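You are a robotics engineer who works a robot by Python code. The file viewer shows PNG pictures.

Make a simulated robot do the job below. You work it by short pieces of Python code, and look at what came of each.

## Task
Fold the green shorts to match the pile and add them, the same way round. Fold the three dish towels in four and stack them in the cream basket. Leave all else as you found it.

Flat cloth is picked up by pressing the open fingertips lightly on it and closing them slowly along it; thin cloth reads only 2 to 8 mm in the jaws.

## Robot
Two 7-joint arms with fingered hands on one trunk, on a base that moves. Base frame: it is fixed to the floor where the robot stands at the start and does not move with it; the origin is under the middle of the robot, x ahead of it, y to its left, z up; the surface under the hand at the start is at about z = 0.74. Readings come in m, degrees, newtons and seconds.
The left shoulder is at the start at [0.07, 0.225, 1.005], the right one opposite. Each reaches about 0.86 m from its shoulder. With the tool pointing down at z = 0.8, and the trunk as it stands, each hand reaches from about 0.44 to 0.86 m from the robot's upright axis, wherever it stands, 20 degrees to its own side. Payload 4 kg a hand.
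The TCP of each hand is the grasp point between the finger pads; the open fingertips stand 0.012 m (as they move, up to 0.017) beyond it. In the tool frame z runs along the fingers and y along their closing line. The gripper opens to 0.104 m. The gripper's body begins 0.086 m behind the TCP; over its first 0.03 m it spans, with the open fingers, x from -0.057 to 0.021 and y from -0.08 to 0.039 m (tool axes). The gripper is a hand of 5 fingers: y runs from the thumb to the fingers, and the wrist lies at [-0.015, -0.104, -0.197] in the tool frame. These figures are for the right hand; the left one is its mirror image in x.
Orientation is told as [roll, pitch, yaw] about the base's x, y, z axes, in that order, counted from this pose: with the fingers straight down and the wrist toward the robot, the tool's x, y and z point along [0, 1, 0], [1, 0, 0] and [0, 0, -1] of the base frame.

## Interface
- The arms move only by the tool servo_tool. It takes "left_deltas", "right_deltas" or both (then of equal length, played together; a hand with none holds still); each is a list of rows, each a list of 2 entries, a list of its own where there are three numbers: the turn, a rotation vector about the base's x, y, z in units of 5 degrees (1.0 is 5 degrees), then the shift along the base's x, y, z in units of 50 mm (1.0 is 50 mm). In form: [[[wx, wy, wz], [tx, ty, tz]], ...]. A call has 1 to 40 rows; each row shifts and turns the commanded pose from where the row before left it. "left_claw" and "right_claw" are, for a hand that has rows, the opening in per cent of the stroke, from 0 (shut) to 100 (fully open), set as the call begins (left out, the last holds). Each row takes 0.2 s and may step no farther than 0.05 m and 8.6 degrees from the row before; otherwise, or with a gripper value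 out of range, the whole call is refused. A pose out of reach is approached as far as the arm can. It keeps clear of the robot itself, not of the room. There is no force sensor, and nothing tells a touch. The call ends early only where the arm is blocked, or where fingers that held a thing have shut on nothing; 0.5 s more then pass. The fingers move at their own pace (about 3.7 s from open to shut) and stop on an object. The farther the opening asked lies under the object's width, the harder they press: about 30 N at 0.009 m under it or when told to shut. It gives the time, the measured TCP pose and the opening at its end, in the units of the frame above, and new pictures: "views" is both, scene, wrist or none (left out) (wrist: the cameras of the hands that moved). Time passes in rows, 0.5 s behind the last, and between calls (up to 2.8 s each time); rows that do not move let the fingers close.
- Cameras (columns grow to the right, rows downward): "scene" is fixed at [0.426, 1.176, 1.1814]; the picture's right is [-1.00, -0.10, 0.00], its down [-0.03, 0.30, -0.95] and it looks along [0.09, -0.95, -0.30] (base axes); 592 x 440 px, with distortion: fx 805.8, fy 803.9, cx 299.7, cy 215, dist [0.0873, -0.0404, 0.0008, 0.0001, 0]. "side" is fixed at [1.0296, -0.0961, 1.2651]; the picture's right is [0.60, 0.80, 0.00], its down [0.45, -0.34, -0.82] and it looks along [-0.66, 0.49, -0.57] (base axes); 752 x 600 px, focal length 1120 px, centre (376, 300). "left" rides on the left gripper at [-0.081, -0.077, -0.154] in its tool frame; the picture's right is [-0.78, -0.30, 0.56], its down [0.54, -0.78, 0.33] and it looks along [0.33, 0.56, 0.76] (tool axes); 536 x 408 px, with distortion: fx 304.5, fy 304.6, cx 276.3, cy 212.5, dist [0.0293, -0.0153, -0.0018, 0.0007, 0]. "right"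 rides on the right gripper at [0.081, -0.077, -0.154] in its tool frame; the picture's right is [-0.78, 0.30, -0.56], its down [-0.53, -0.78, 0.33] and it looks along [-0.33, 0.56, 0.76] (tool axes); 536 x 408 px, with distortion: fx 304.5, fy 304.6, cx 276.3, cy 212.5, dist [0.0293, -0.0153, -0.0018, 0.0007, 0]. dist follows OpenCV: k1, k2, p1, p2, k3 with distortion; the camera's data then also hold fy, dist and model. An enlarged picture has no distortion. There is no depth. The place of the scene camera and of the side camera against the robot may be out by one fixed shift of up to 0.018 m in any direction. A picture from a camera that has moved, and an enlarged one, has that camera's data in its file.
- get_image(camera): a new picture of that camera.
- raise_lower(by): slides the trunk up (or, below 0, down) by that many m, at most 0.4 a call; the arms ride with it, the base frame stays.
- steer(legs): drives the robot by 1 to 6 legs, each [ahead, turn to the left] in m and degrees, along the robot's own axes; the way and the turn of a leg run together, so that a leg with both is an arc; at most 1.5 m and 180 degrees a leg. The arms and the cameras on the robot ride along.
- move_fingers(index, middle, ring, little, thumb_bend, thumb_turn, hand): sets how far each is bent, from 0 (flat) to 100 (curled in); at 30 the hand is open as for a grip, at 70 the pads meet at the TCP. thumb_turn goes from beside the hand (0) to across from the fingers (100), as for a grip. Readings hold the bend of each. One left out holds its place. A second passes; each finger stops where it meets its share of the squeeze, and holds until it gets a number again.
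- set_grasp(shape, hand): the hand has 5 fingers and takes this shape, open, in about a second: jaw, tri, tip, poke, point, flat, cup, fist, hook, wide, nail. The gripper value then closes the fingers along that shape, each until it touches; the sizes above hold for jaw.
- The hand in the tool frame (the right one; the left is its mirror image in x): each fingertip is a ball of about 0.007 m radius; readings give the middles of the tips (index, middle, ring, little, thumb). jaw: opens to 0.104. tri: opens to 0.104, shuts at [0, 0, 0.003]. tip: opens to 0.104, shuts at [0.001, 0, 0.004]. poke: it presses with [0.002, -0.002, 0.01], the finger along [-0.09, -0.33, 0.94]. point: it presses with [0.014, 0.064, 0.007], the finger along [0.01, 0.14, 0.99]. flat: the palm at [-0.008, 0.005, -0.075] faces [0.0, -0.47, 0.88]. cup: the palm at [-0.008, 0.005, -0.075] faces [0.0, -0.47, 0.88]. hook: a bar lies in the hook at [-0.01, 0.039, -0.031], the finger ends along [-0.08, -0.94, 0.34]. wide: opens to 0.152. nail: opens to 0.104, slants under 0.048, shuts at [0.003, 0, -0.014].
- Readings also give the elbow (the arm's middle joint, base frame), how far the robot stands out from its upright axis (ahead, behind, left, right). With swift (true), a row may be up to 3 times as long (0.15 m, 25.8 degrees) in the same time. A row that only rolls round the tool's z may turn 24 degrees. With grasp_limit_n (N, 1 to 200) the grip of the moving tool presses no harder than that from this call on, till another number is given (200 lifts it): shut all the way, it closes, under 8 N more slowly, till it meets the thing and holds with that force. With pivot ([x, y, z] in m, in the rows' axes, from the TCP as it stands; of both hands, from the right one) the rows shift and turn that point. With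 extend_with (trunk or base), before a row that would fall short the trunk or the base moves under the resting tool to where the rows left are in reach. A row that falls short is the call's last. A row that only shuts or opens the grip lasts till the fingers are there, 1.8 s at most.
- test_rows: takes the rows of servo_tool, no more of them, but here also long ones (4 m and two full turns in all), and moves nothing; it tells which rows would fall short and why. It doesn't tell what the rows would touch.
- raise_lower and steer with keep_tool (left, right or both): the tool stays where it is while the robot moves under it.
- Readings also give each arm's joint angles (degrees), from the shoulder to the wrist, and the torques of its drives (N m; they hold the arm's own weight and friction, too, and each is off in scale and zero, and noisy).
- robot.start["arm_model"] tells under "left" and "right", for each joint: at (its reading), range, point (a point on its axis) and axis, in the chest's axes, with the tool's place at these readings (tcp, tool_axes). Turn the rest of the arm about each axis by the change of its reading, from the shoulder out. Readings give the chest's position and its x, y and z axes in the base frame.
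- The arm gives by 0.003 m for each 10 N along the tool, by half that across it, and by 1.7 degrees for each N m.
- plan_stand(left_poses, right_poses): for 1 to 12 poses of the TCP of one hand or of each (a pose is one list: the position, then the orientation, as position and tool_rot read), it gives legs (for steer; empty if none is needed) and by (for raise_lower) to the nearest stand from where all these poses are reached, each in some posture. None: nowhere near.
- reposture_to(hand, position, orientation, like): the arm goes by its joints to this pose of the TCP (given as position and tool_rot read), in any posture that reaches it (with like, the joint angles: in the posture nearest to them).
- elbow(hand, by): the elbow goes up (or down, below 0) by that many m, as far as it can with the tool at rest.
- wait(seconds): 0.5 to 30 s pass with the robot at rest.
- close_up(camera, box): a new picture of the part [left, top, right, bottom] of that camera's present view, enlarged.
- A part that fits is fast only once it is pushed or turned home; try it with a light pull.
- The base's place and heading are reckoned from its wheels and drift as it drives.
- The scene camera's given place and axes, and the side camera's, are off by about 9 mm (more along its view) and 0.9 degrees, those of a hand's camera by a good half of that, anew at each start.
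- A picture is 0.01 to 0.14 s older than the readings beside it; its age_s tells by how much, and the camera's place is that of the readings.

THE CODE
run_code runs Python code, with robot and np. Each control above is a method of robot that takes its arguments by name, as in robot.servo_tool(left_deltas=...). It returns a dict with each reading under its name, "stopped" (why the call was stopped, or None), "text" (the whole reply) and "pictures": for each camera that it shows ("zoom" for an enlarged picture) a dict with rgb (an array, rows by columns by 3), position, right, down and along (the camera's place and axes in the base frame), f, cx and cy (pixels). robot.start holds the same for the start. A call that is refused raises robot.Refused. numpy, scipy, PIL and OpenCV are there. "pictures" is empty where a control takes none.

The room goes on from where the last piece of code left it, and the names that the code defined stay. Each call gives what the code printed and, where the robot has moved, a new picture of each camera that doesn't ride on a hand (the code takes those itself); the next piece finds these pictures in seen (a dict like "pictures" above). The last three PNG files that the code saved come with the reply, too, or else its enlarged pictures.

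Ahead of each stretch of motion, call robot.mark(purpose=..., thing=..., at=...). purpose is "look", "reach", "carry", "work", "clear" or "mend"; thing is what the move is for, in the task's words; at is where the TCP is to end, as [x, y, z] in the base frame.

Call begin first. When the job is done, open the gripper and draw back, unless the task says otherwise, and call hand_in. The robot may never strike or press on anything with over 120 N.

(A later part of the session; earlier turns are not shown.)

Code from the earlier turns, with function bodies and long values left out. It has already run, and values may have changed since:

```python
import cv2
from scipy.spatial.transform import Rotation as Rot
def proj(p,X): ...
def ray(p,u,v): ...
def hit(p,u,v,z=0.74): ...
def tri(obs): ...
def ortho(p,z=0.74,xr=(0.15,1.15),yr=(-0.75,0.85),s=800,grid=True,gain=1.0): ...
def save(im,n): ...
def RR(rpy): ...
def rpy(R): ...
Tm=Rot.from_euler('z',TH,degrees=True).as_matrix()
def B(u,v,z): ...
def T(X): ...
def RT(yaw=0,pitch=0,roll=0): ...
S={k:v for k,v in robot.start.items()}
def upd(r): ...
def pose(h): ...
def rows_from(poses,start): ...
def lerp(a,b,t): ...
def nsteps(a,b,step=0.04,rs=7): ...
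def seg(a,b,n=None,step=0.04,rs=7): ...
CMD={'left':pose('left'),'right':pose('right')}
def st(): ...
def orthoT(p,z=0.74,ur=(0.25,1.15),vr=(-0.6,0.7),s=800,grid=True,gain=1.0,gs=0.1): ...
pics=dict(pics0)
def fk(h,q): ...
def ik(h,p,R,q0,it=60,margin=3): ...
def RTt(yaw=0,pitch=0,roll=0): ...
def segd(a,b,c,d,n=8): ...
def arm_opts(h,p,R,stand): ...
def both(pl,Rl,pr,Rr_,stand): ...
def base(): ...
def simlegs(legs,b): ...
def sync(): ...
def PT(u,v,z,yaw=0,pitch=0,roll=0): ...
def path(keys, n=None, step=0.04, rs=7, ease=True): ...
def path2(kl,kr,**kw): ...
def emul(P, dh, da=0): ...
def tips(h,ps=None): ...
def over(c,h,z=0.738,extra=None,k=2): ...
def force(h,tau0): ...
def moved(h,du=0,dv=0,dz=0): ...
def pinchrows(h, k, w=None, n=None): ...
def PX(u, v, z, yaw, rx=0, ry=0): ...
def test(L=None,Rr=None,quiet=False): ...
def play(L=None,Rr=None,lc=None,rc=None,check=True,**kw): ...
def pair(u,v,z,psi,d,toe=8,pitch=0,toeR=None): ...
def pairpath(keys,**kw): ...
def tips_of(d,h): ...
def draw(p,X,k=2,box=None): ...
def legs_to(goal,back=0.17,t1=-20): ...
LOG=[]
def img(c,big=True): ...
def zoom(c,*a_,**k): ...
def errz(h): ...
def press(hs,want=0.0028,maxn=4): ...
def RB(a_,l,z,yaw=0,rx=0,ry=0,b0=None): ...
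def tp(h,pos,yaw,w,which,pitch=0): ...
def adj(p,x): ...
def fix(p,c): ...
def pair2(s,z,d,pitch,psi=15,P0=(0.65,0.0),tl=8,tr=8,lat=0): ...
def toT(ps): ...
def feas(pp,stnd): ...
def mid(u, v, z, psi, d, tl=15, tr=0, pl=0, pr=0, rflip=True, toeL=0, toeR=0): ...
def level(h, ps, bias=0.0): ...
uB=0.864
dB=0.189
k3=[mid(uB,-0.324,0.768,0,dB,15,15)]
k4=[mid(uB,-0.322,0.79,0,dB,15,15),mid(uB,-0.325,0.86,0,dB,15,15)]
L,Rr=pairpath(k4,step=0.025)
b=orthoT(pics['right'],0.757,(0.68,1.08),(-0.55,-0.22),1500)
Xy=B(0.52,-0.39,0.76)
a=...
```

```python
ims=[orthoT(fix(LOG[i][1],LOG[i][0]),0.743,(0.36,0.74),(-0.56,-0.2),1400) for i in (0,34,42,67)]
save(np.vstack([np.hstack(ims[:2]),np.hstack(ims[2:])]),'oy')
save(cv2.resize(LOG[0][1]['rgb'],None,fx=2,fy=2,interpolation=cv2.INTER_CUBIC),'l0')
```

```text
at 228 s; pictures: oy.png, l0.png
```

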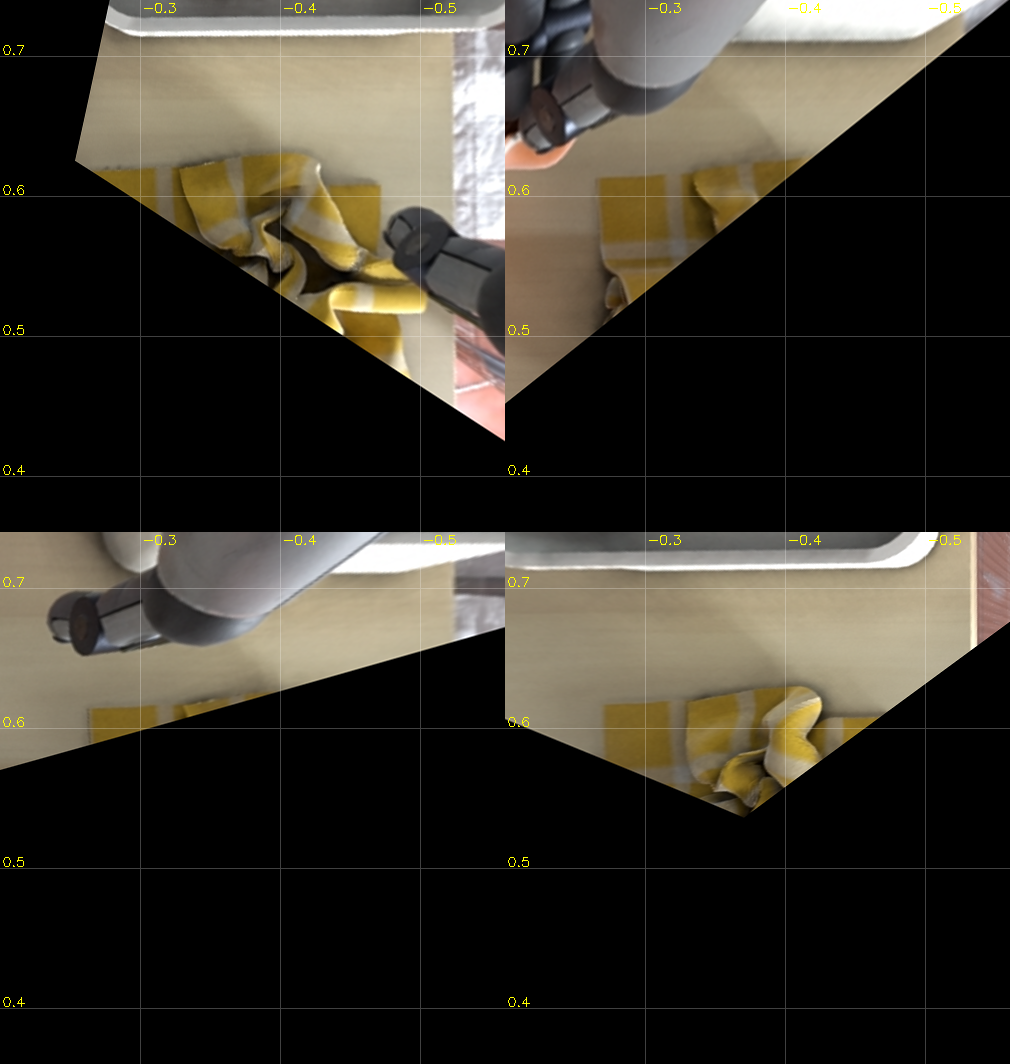

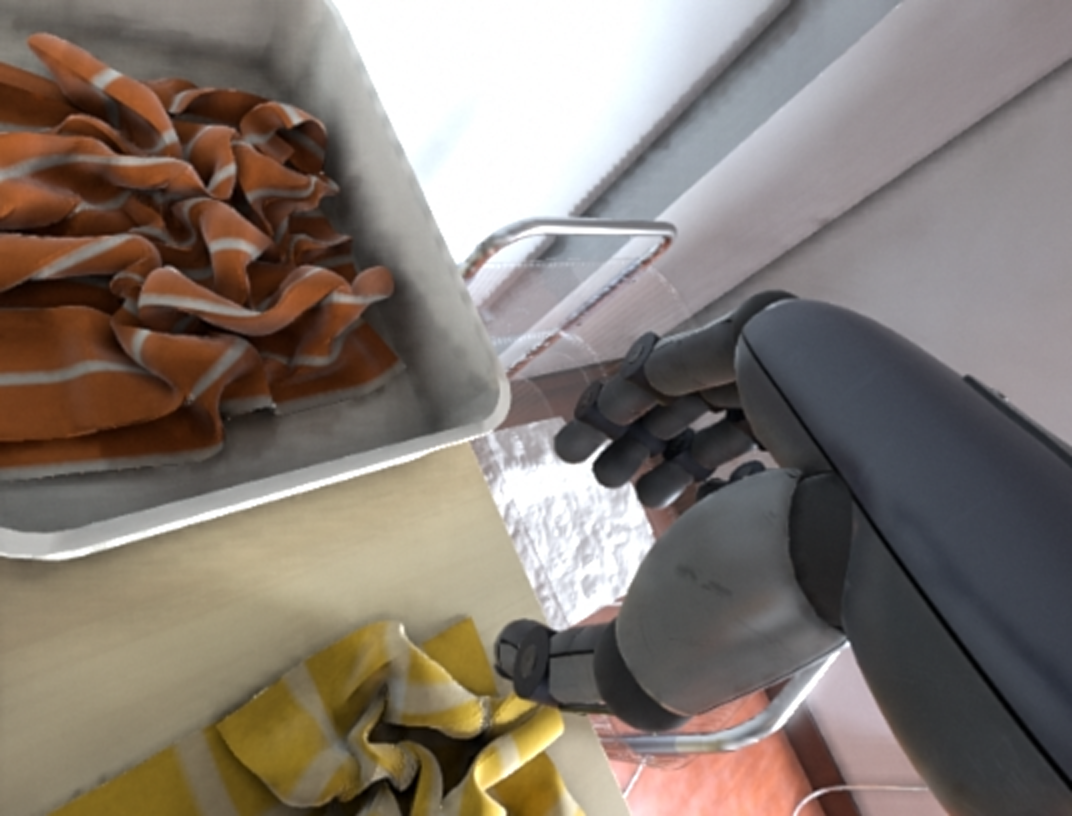

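```python
robot.mark(purpose="reach",thing="yellow dish towel",at=[float(x) for x in B(0.602,-0.452,0.7505)])
legs=[[-0.228,8]];print(simlegs(legs,base()))
r=upd(robot.steer(legs=legs));print(r['stopped']);sync();st();print(base())
def corner(h,u,v,z,toe,tilt,hd=0):
    sg=1 if h=='left' else -1
    R=Tm@Rot.from_euler('z',hd-sg*toe,degrees=True).as_matrix()@Rot.from_euler('x',-sg*tilt,degrees=True).as_matrix()@RTt(0)
    return (B(u,v,z),R)
hl=corner('left',0.615,-0.283,0.83,12,6);hr=corner('right',0.61,-0.456,0.83,12,6)
print('cams',T(hl[0]+hl[1]@[-0.081,-0.077,-0.154]),T(hr[0]+hr[1]@[0.081,-0.077,-0.154]))
ml=lerp(CMD['left'],hl,0.55);mr=lerp(CMD['right'],hr,0.6)
ml=(ml[0]+B(0,0.02,0.03),ml[1]);mr=(mr[0]+[0,0,0.03],mr[1])
L,Rr=path2([CMD['left'],ml,hl],[CMD['right'],mr,hr]);print(len(L));test(L,Rr)
print([round(float(np.linalg.norm((a[0]+a[1]@[-0.081,-0.077,-0.154])-(b[0]+b[1]@[0.081,-0.077,-0.154]))),3) for a,b in zip(L,Rr)])
print([round(float(np.linalg.norm((a[0]+a[1]@[-0.081,-0.077,-0.154])-(b[0]+b[1]@[-0.015,-0.03,-0.1]))),3) for a,b in zip(L,Rr)])
```

```text
[ 1.16069980e-01  3.11325819e-03 -3.33000000e+01]
None
left T [ 0.798  -0.0964  0.8601] rpy [ 15.    0.  -82.1] w 0.0278 err [0. 0. 0.] q [78.3, 54.6, -101.5, 84.3, 82.8, -29.1, -20.7] elb [0.61 0.25 1.17]
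right T [ 0.6111 -0.1216  0.8597] rpy [-15.   -0.1  97.7] w 0.0278 err [0. 0. 0.] q [72.4, -0.6, -93.3, 63.8, 109.5, -55.0, -83.9] elb [ 0.32 -0.38  1.11]
t 230.0 chest [0.114 0.003 1.215]
(np.float64(0.11258753928805222), np.float64(0.0023970809459205413), -33.6)
cams [ 0.52628088 -0.33004111  0.99162318] [ 0.52128088 -0.40895889  0.99162318]
15
every row is in reach
[0.238, 0.232, 0.224, 0.215, 0.203, 0.19, 0.175, 0.159, 0.143, 0.128, 0.114, 0.102, 0.093, 0.085, 0.079]
[0.138, 0.14, 0.142, 0.145, 0.149, 0.153, 0.158, 0.163, 0.167, 0.17, 0.173, 0.175, 0.177, 0.178, 0.18]
at 230 s; pictures: scene, side
```

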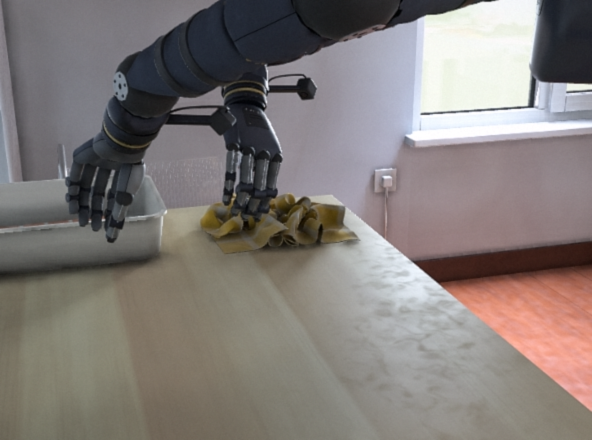

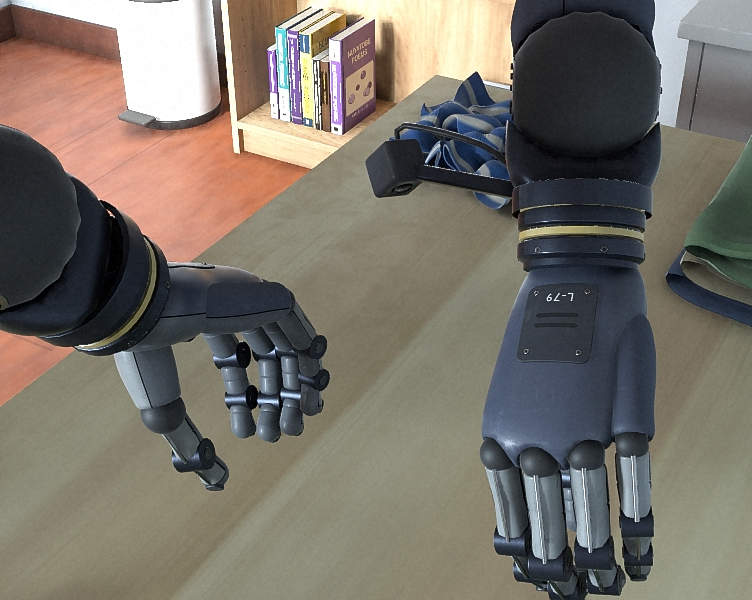

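```python
play(L,Rr,lc=32,rc=32)
img('left');img('right')
over('left','left',z=0.743);over('right','right',z=0.743)
ims=[orthoT(pics[c],0.743,(0.5,0.72),(-0.54,-0.2),2000) for c in('left','right')]
save(np.vstack(ims),'oy')
```

```text
left T [ 0.6155 -0.2829  0.8298] rpy [ -6.2   0.1 -12. ] w 0.0332 err [ 0.5  0.1 -0.2] q [62.1, 20.2, -87.0, 90.8, 26.1, -81.9, 99.9] elb [0.58 0.07 1.07]
right T [ 0.6102 -0.4555  0.8295] rpy [ 6.  -0.3 11.7] w 0.0346 err [ 0.2  0.5 -0.5] q [74.7, 25.8, -98.6, 57.6, 107.0, -35.6, -23.1] elb [ 0.22 -0.49  1.13]
t 233.5 chest [0.115 0.003 1.215]
at 234 s; pictures: scene, side, left_o.png, right_o.png, oy.png
```

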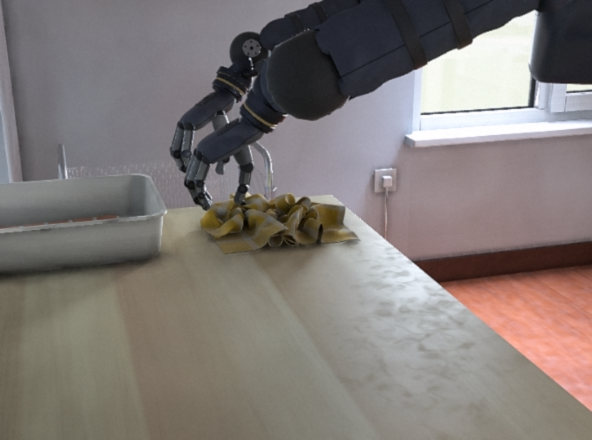

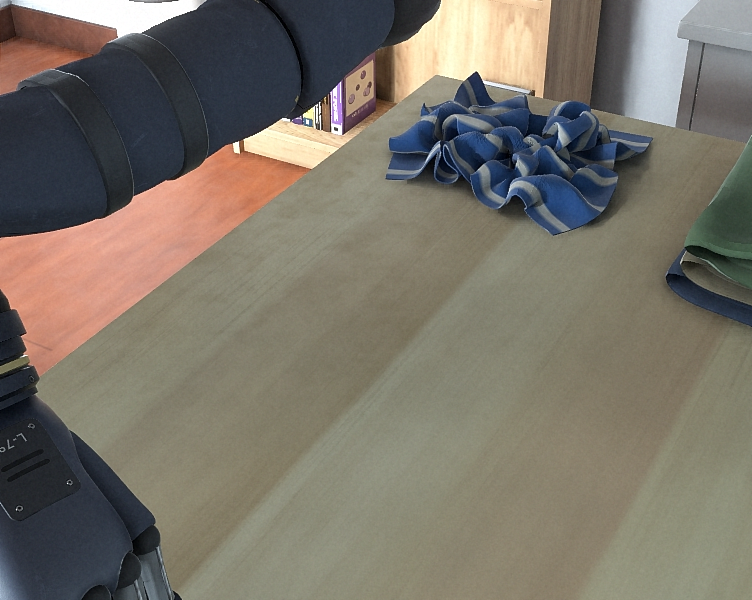

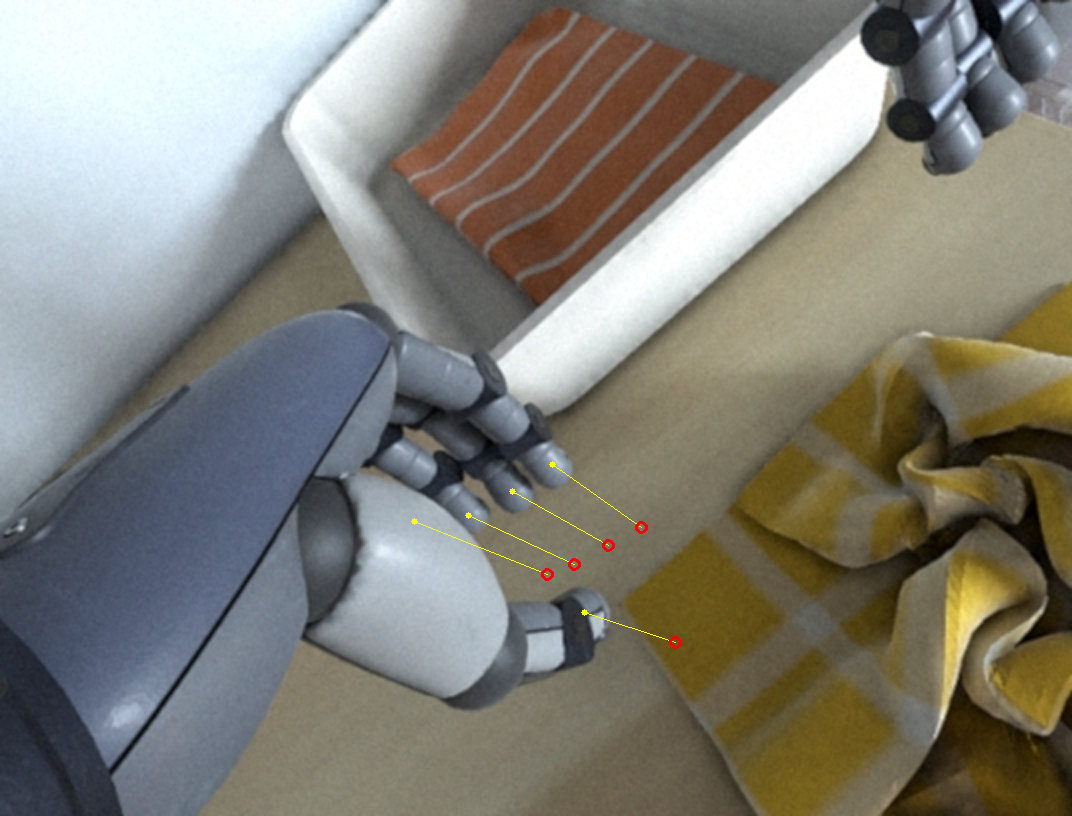

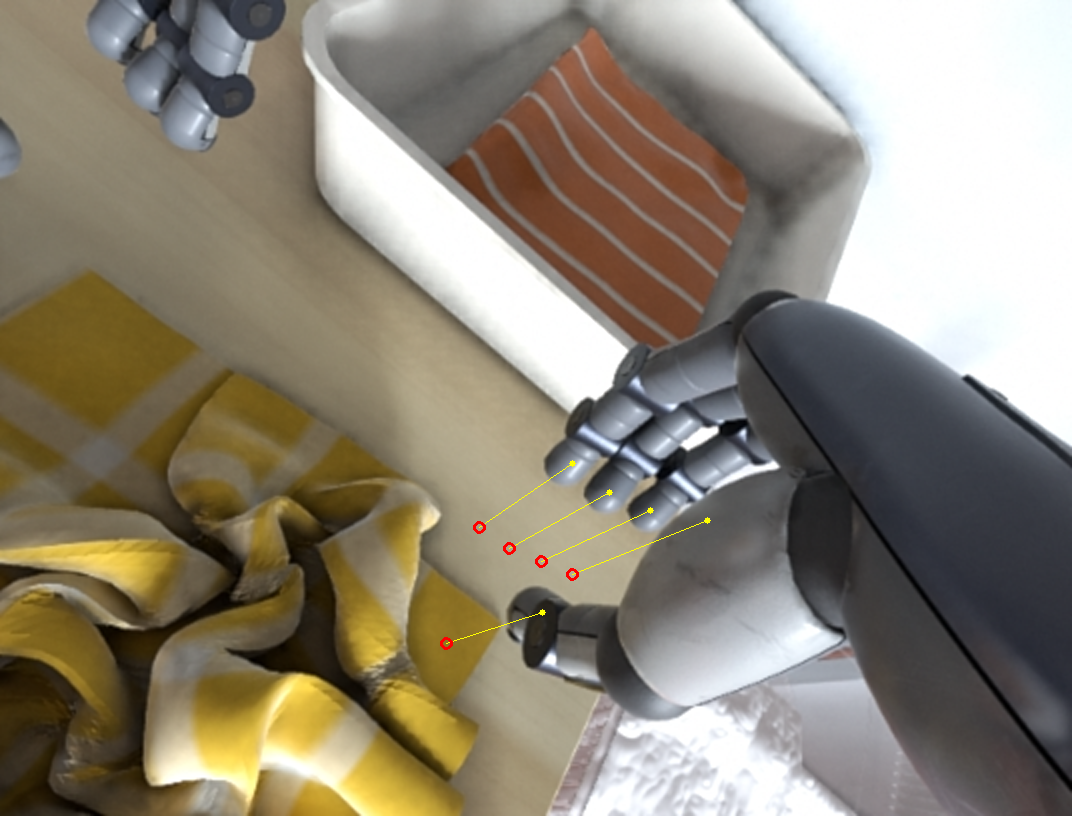

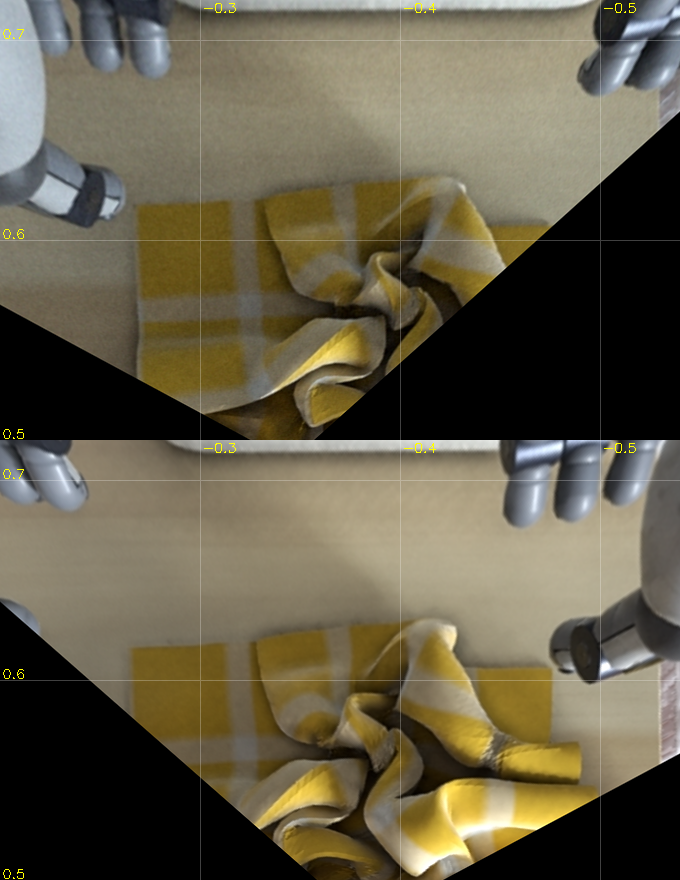

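```python
gl=level('left',corner('left',0.613,-0.286,0.7515,12,5));gr=level('right',corner('right',0.605,-0.457,0.7515,12,5))
al=(gl[0]+B(0.002,0,0.022),gl[1]);ar=(gr[0]+B(0.005,0,0.022),gr[1])
L,Rr=path2([CMD['left'],al,gl],[CMD['right'],ar,gr],step=0.02)
play(L,Rr);press(['left','right'])
img('left');img('right')
over('left','left',z=0.743);over('right','right',z=0.743)
print([T(t).round(4) for t in tips('left')],[T(t).round(4) for t in tips('right')])
```

```text
left T [ 0.6124 -0.2866  0.7545] rpy [ -5.3  -2.2 -12.1] w 0.0338 err [-0.6 -0.6  3. ] q [55.7, 15.9, -90.7, 80.4, 17.5, -74.8, 103.1] elb [0.56 0.06 1.03]
right T [ 0.605  -0.4575  0.7535] rpy [ 4.7 -2.7 11.8] w 0.0348 err [-0.  -0.5  2. ] q [64.8, 21.9, -94.4, 47.5, 111.1, -30.1, -36.9] elb [ 0.23 -0.47  1.08]
t 235.0 chest [0.113 0.003 1.215]
[array([ 0.6352, -0.2978,  0.7515]), array([ 0.6385, -0.2808,  0.7503]), array([ 0.6416, -0.2631,  0.7522]), array([ 0.646 , -0.2496,  0.7637]), array([ 0.5897, -0.2809,  0.7508])] [array([ 0.6281, -0.4468,  0.7512]), array([ 0.6295, -0.4632,  0.7506]), array([ 0.6341, -0.4791,  0.7522]), array([ 0.6387, -0.4949,  0.7622]), array([ 0.5817, -0.4625,  0.7506])]
at 235 s; pictures: scene, side, right.png, left_o.png, right_o.png
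```

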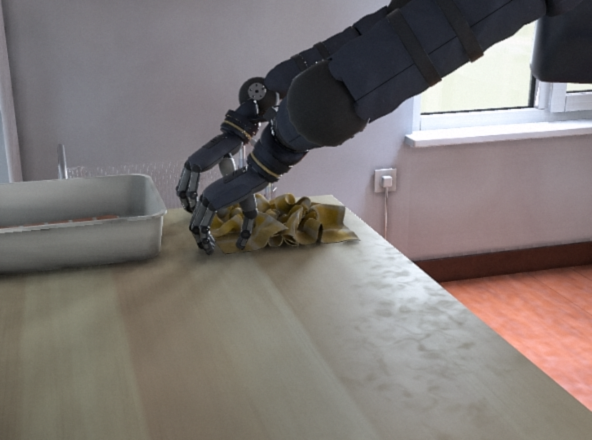

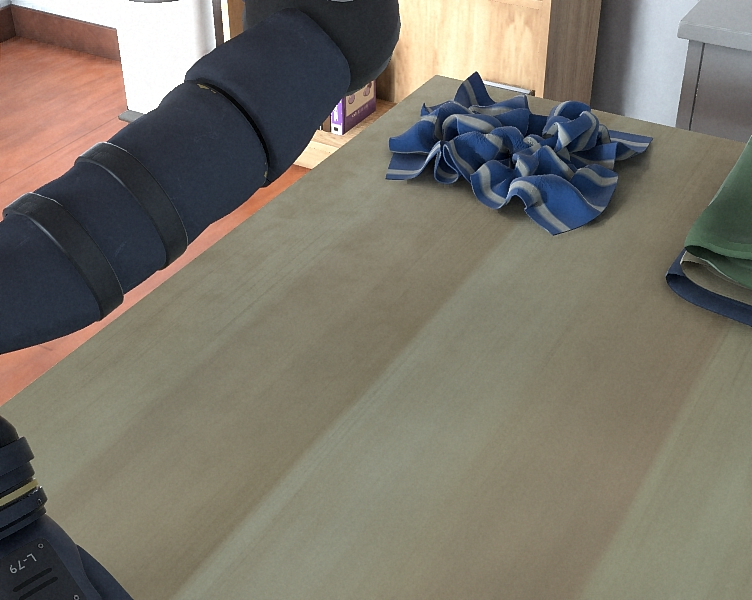

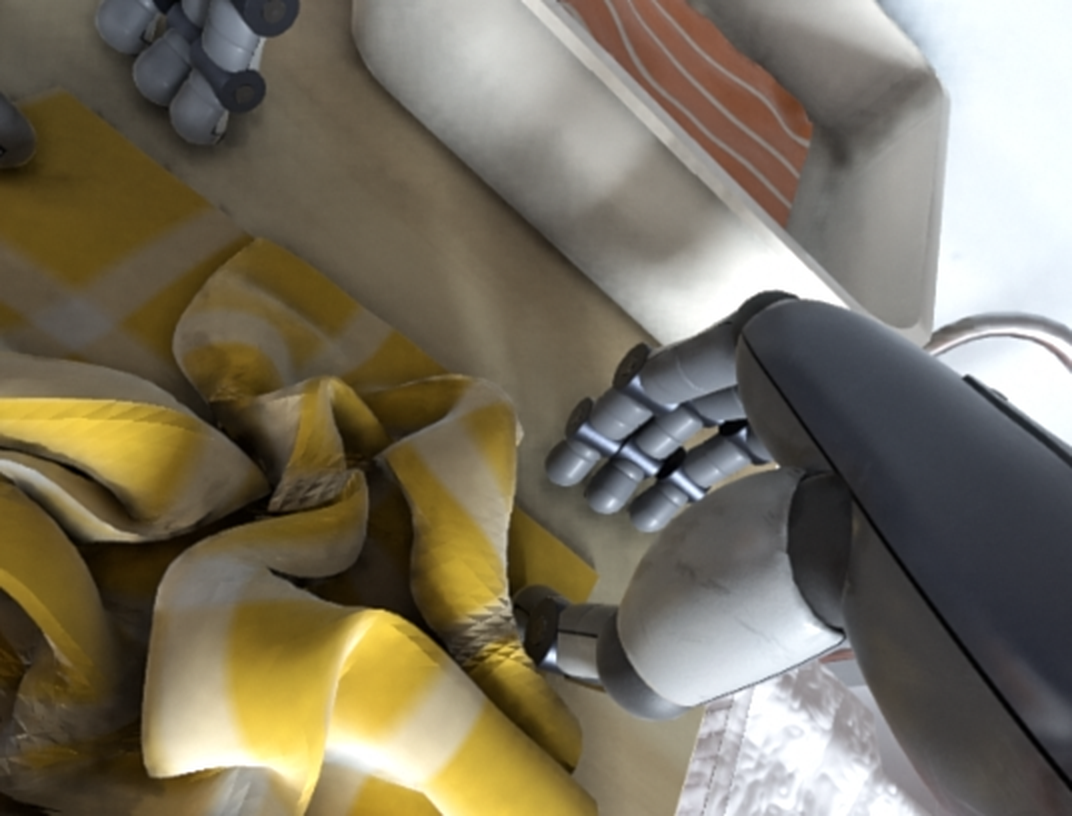

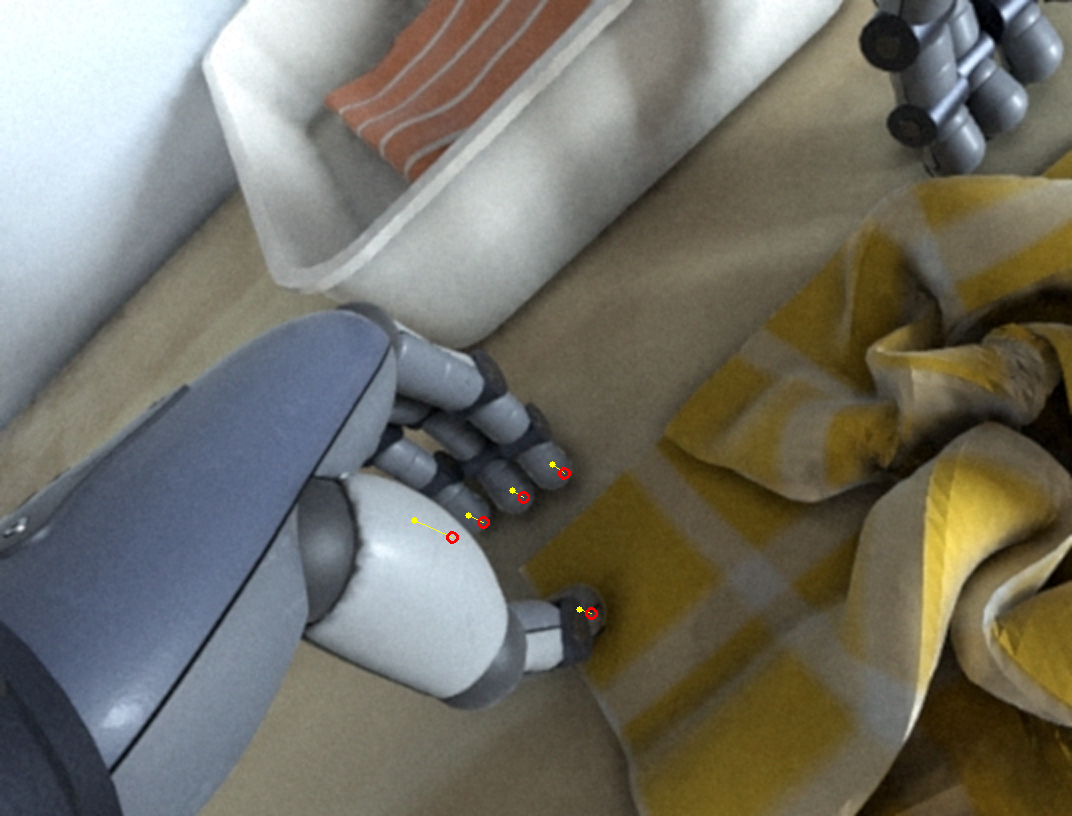

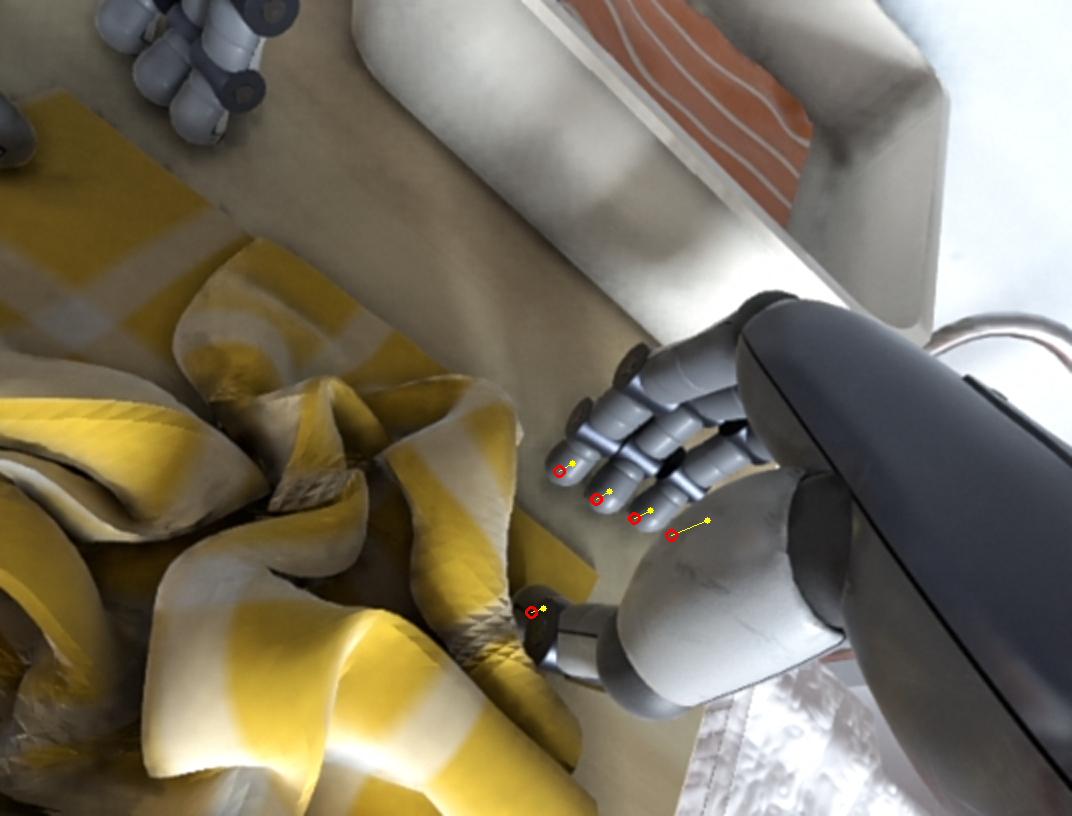

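```python
play([CMD['left']]*8,[CMD['right']]*8,lc=0,rc=0,check=False)
robot.mark(purpose="carry",thing="yellow dish towel",at=[float(x) for x in B(0.61,-0.27,0.81)])
L,Rr=path2([CMD['left'],moved('left',0,0.002,0.015),moved('left',-0.003,0.018,0.06)],[CMD['right'],moved('right',0,0,0.015),moved('right',0.003,0,0.06)],step=0.015)
play(L,Rr)
img('left');img('right');zoom('scene',[150,130,370,270],'zy');
```

```text
left T [ 0.6135 -0.2876  0.7539] rpy [ -5.2  -2.5 -12.1] w 0.0 err [ 0.5 -1.6  2.4] q [55.7, 15.7, -90.8, 80.2, 17.3, -74.8, 103.1] elb [0.56 0.06 1.03]
right T [ 0.6053 -0.4572  0.7531] rpy [ 4.7 -2.7 11.9] w 0.0 err [ 0.3 -0.2  1.6] q [64.9, 22.0, -94.5, 47.7, 111.0, -29.9, -36.7] elb [ 0.23 -0.47  1.08]
t 238.6 chest [0.114 0.003 1.215]
left T [ 0.6103 -0.2685  0.8107] rpy [ -5.1  -2.2 -12. ] w 0.0 err [ 0.3 -0.5 -0.8] q [59.5, 21.2, -88.7, 92.6, 21.1, -82.6, 102.0] elb [0.58 0.08 1.06]
right T [ 0.6079 -0.4569  0.811 ] rpy [ 4.9 -2.5 11.9] w 0.0 err [-0.1  0.1 -0.5] q [71.9, 26.6, -97.5, 58.1, 105.8, -31.8, -25.0] elb [ 0.22 -0.49  1.12]
t 241.1 chest [0.115 0.002 1.215]
at 241 s; pictures: scene, side, left.png, right.png, zy.png
```

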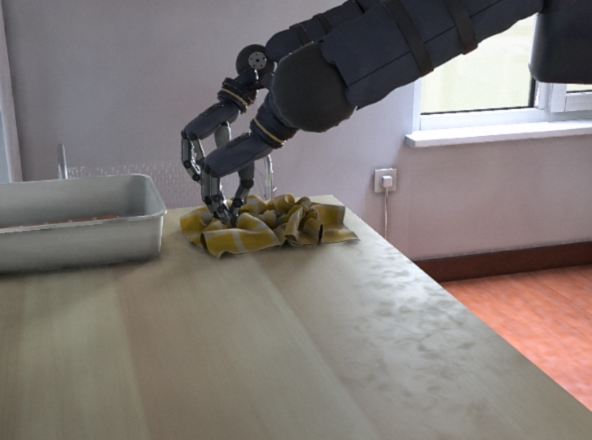

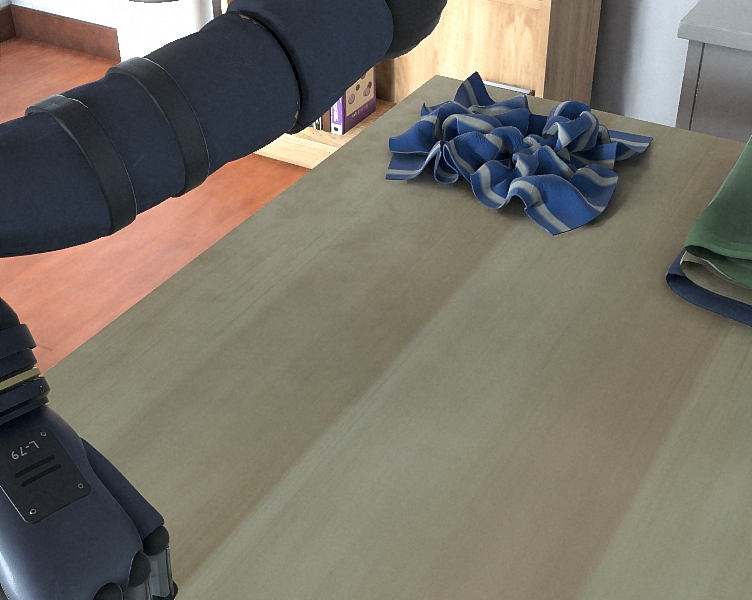

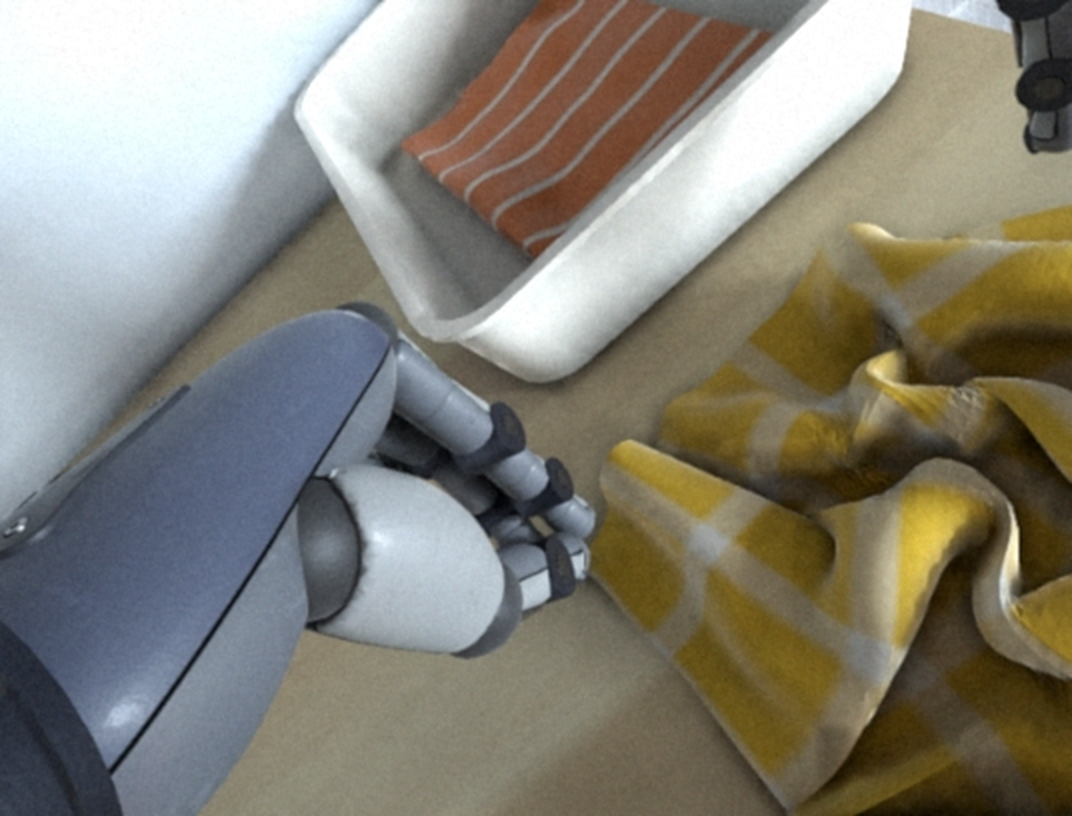

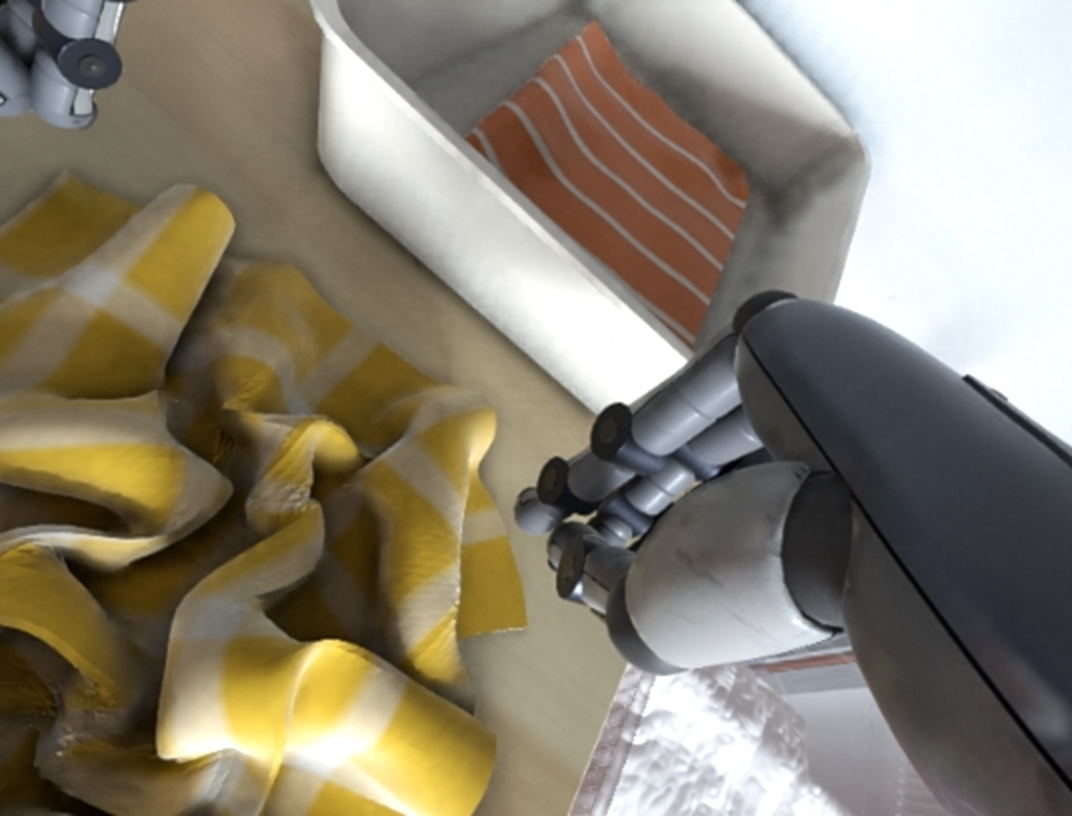

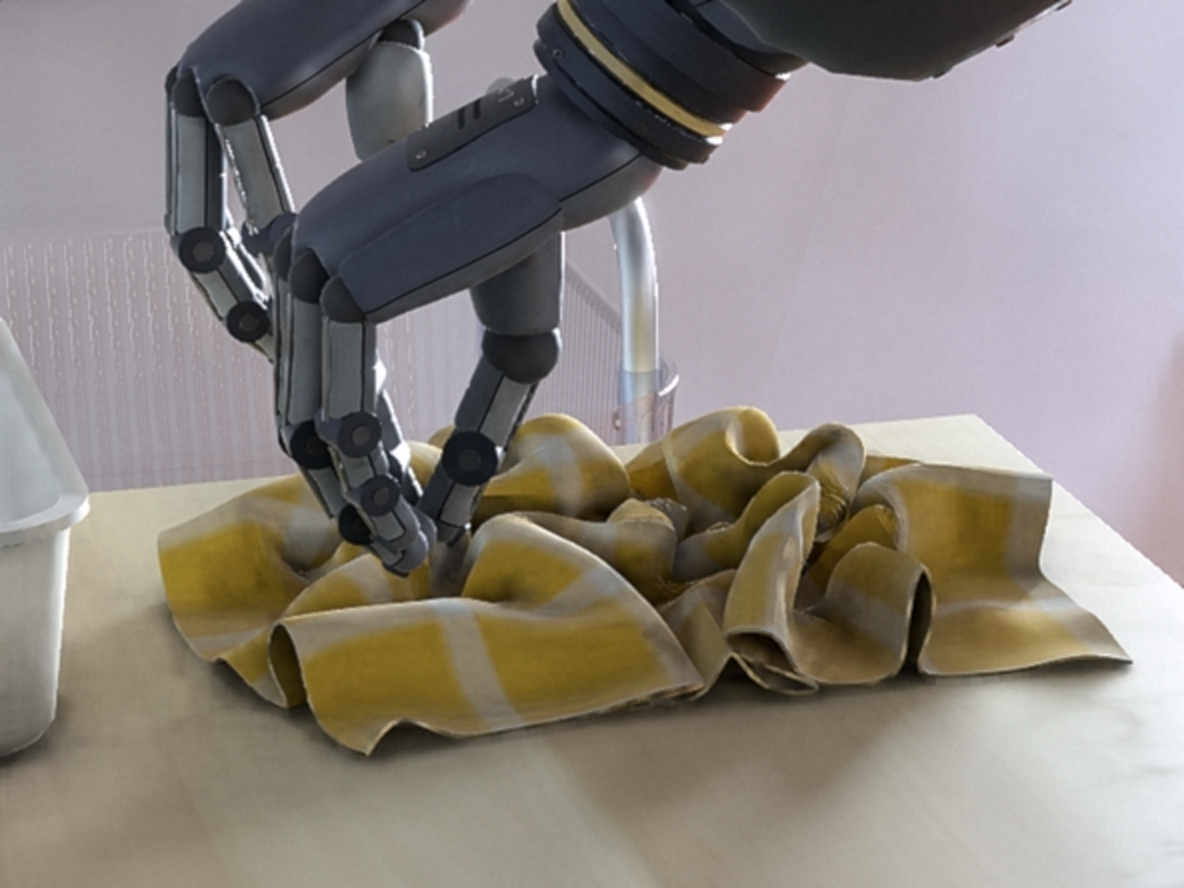

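```python
ims=[orthoT(pics[c],0.743,(0.5,0.72),(-0.54,-0.2),2500) for c in('left','right')]
save(np.vstack(ims),'oy')
p=zoom('scene',[150,130,370,270],'zy')
print(T(hit(p,369,755,0.742)))
print(T(hit(pics['right'],66/2,172/2,0.743)),T(hit(pics['right'],526/2,629/2,0.743)))
print(S['left_fingertips'],S['right_fingertips'])
print([ (k,v) for k,v in S.items() if 'bend' in k or 'finger' in k])
```

```text
[ 0.62879703 -0.25697412  0.742     ]
[ 0.63122432 -0.24485855  0.743     ] [ 0.60399221 -0.48292496  0.743     ]
[[-0.0068, 0.0044, 0.0044], [0.0114, 0.0018, 0.0045], [0.0277, 0.0043, -0.0004], [0.0428, 0.0061, -0.0117], [-0.0009, -0.0066, 0.0022]] [[0.0095, 0.0038, 0.0047], [-0.0128, 0.0041, 0.0052], [-0.0276, 0.0029, 0.0014], [-0.0433, 0.0059, -0.0118], [-0.0029, -0.003, -0.0006]]
[('left_bend', [70.0, 71.0, 71.0, 71.0, 71.0, 100.0]), ('left_fingertips', [[-0.0068, 0.0044, 0.0044], [0.0114, 0.0018, 0.0045], [0.0277, 0.0043, -0.0004], [0.0428, 0.0061, -0.0117], [-0.0009, -0.0066, 0.0022]]), ('right_bend', [68.0, 70.0, 71.0, 71.0, 66.0, 100.0]), ('right_fingertips', [[0.0095, 0.0038, 0.0047], [-0.0128, 0.0041, 0.0052], [-0.0276, 0.0029, 0.0014], [-0.0433, 0.0059, -0.0118], [-0.0029, -0.003, -0.0006]])]
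at 241 s; pictures: oy.png, zy.png
```

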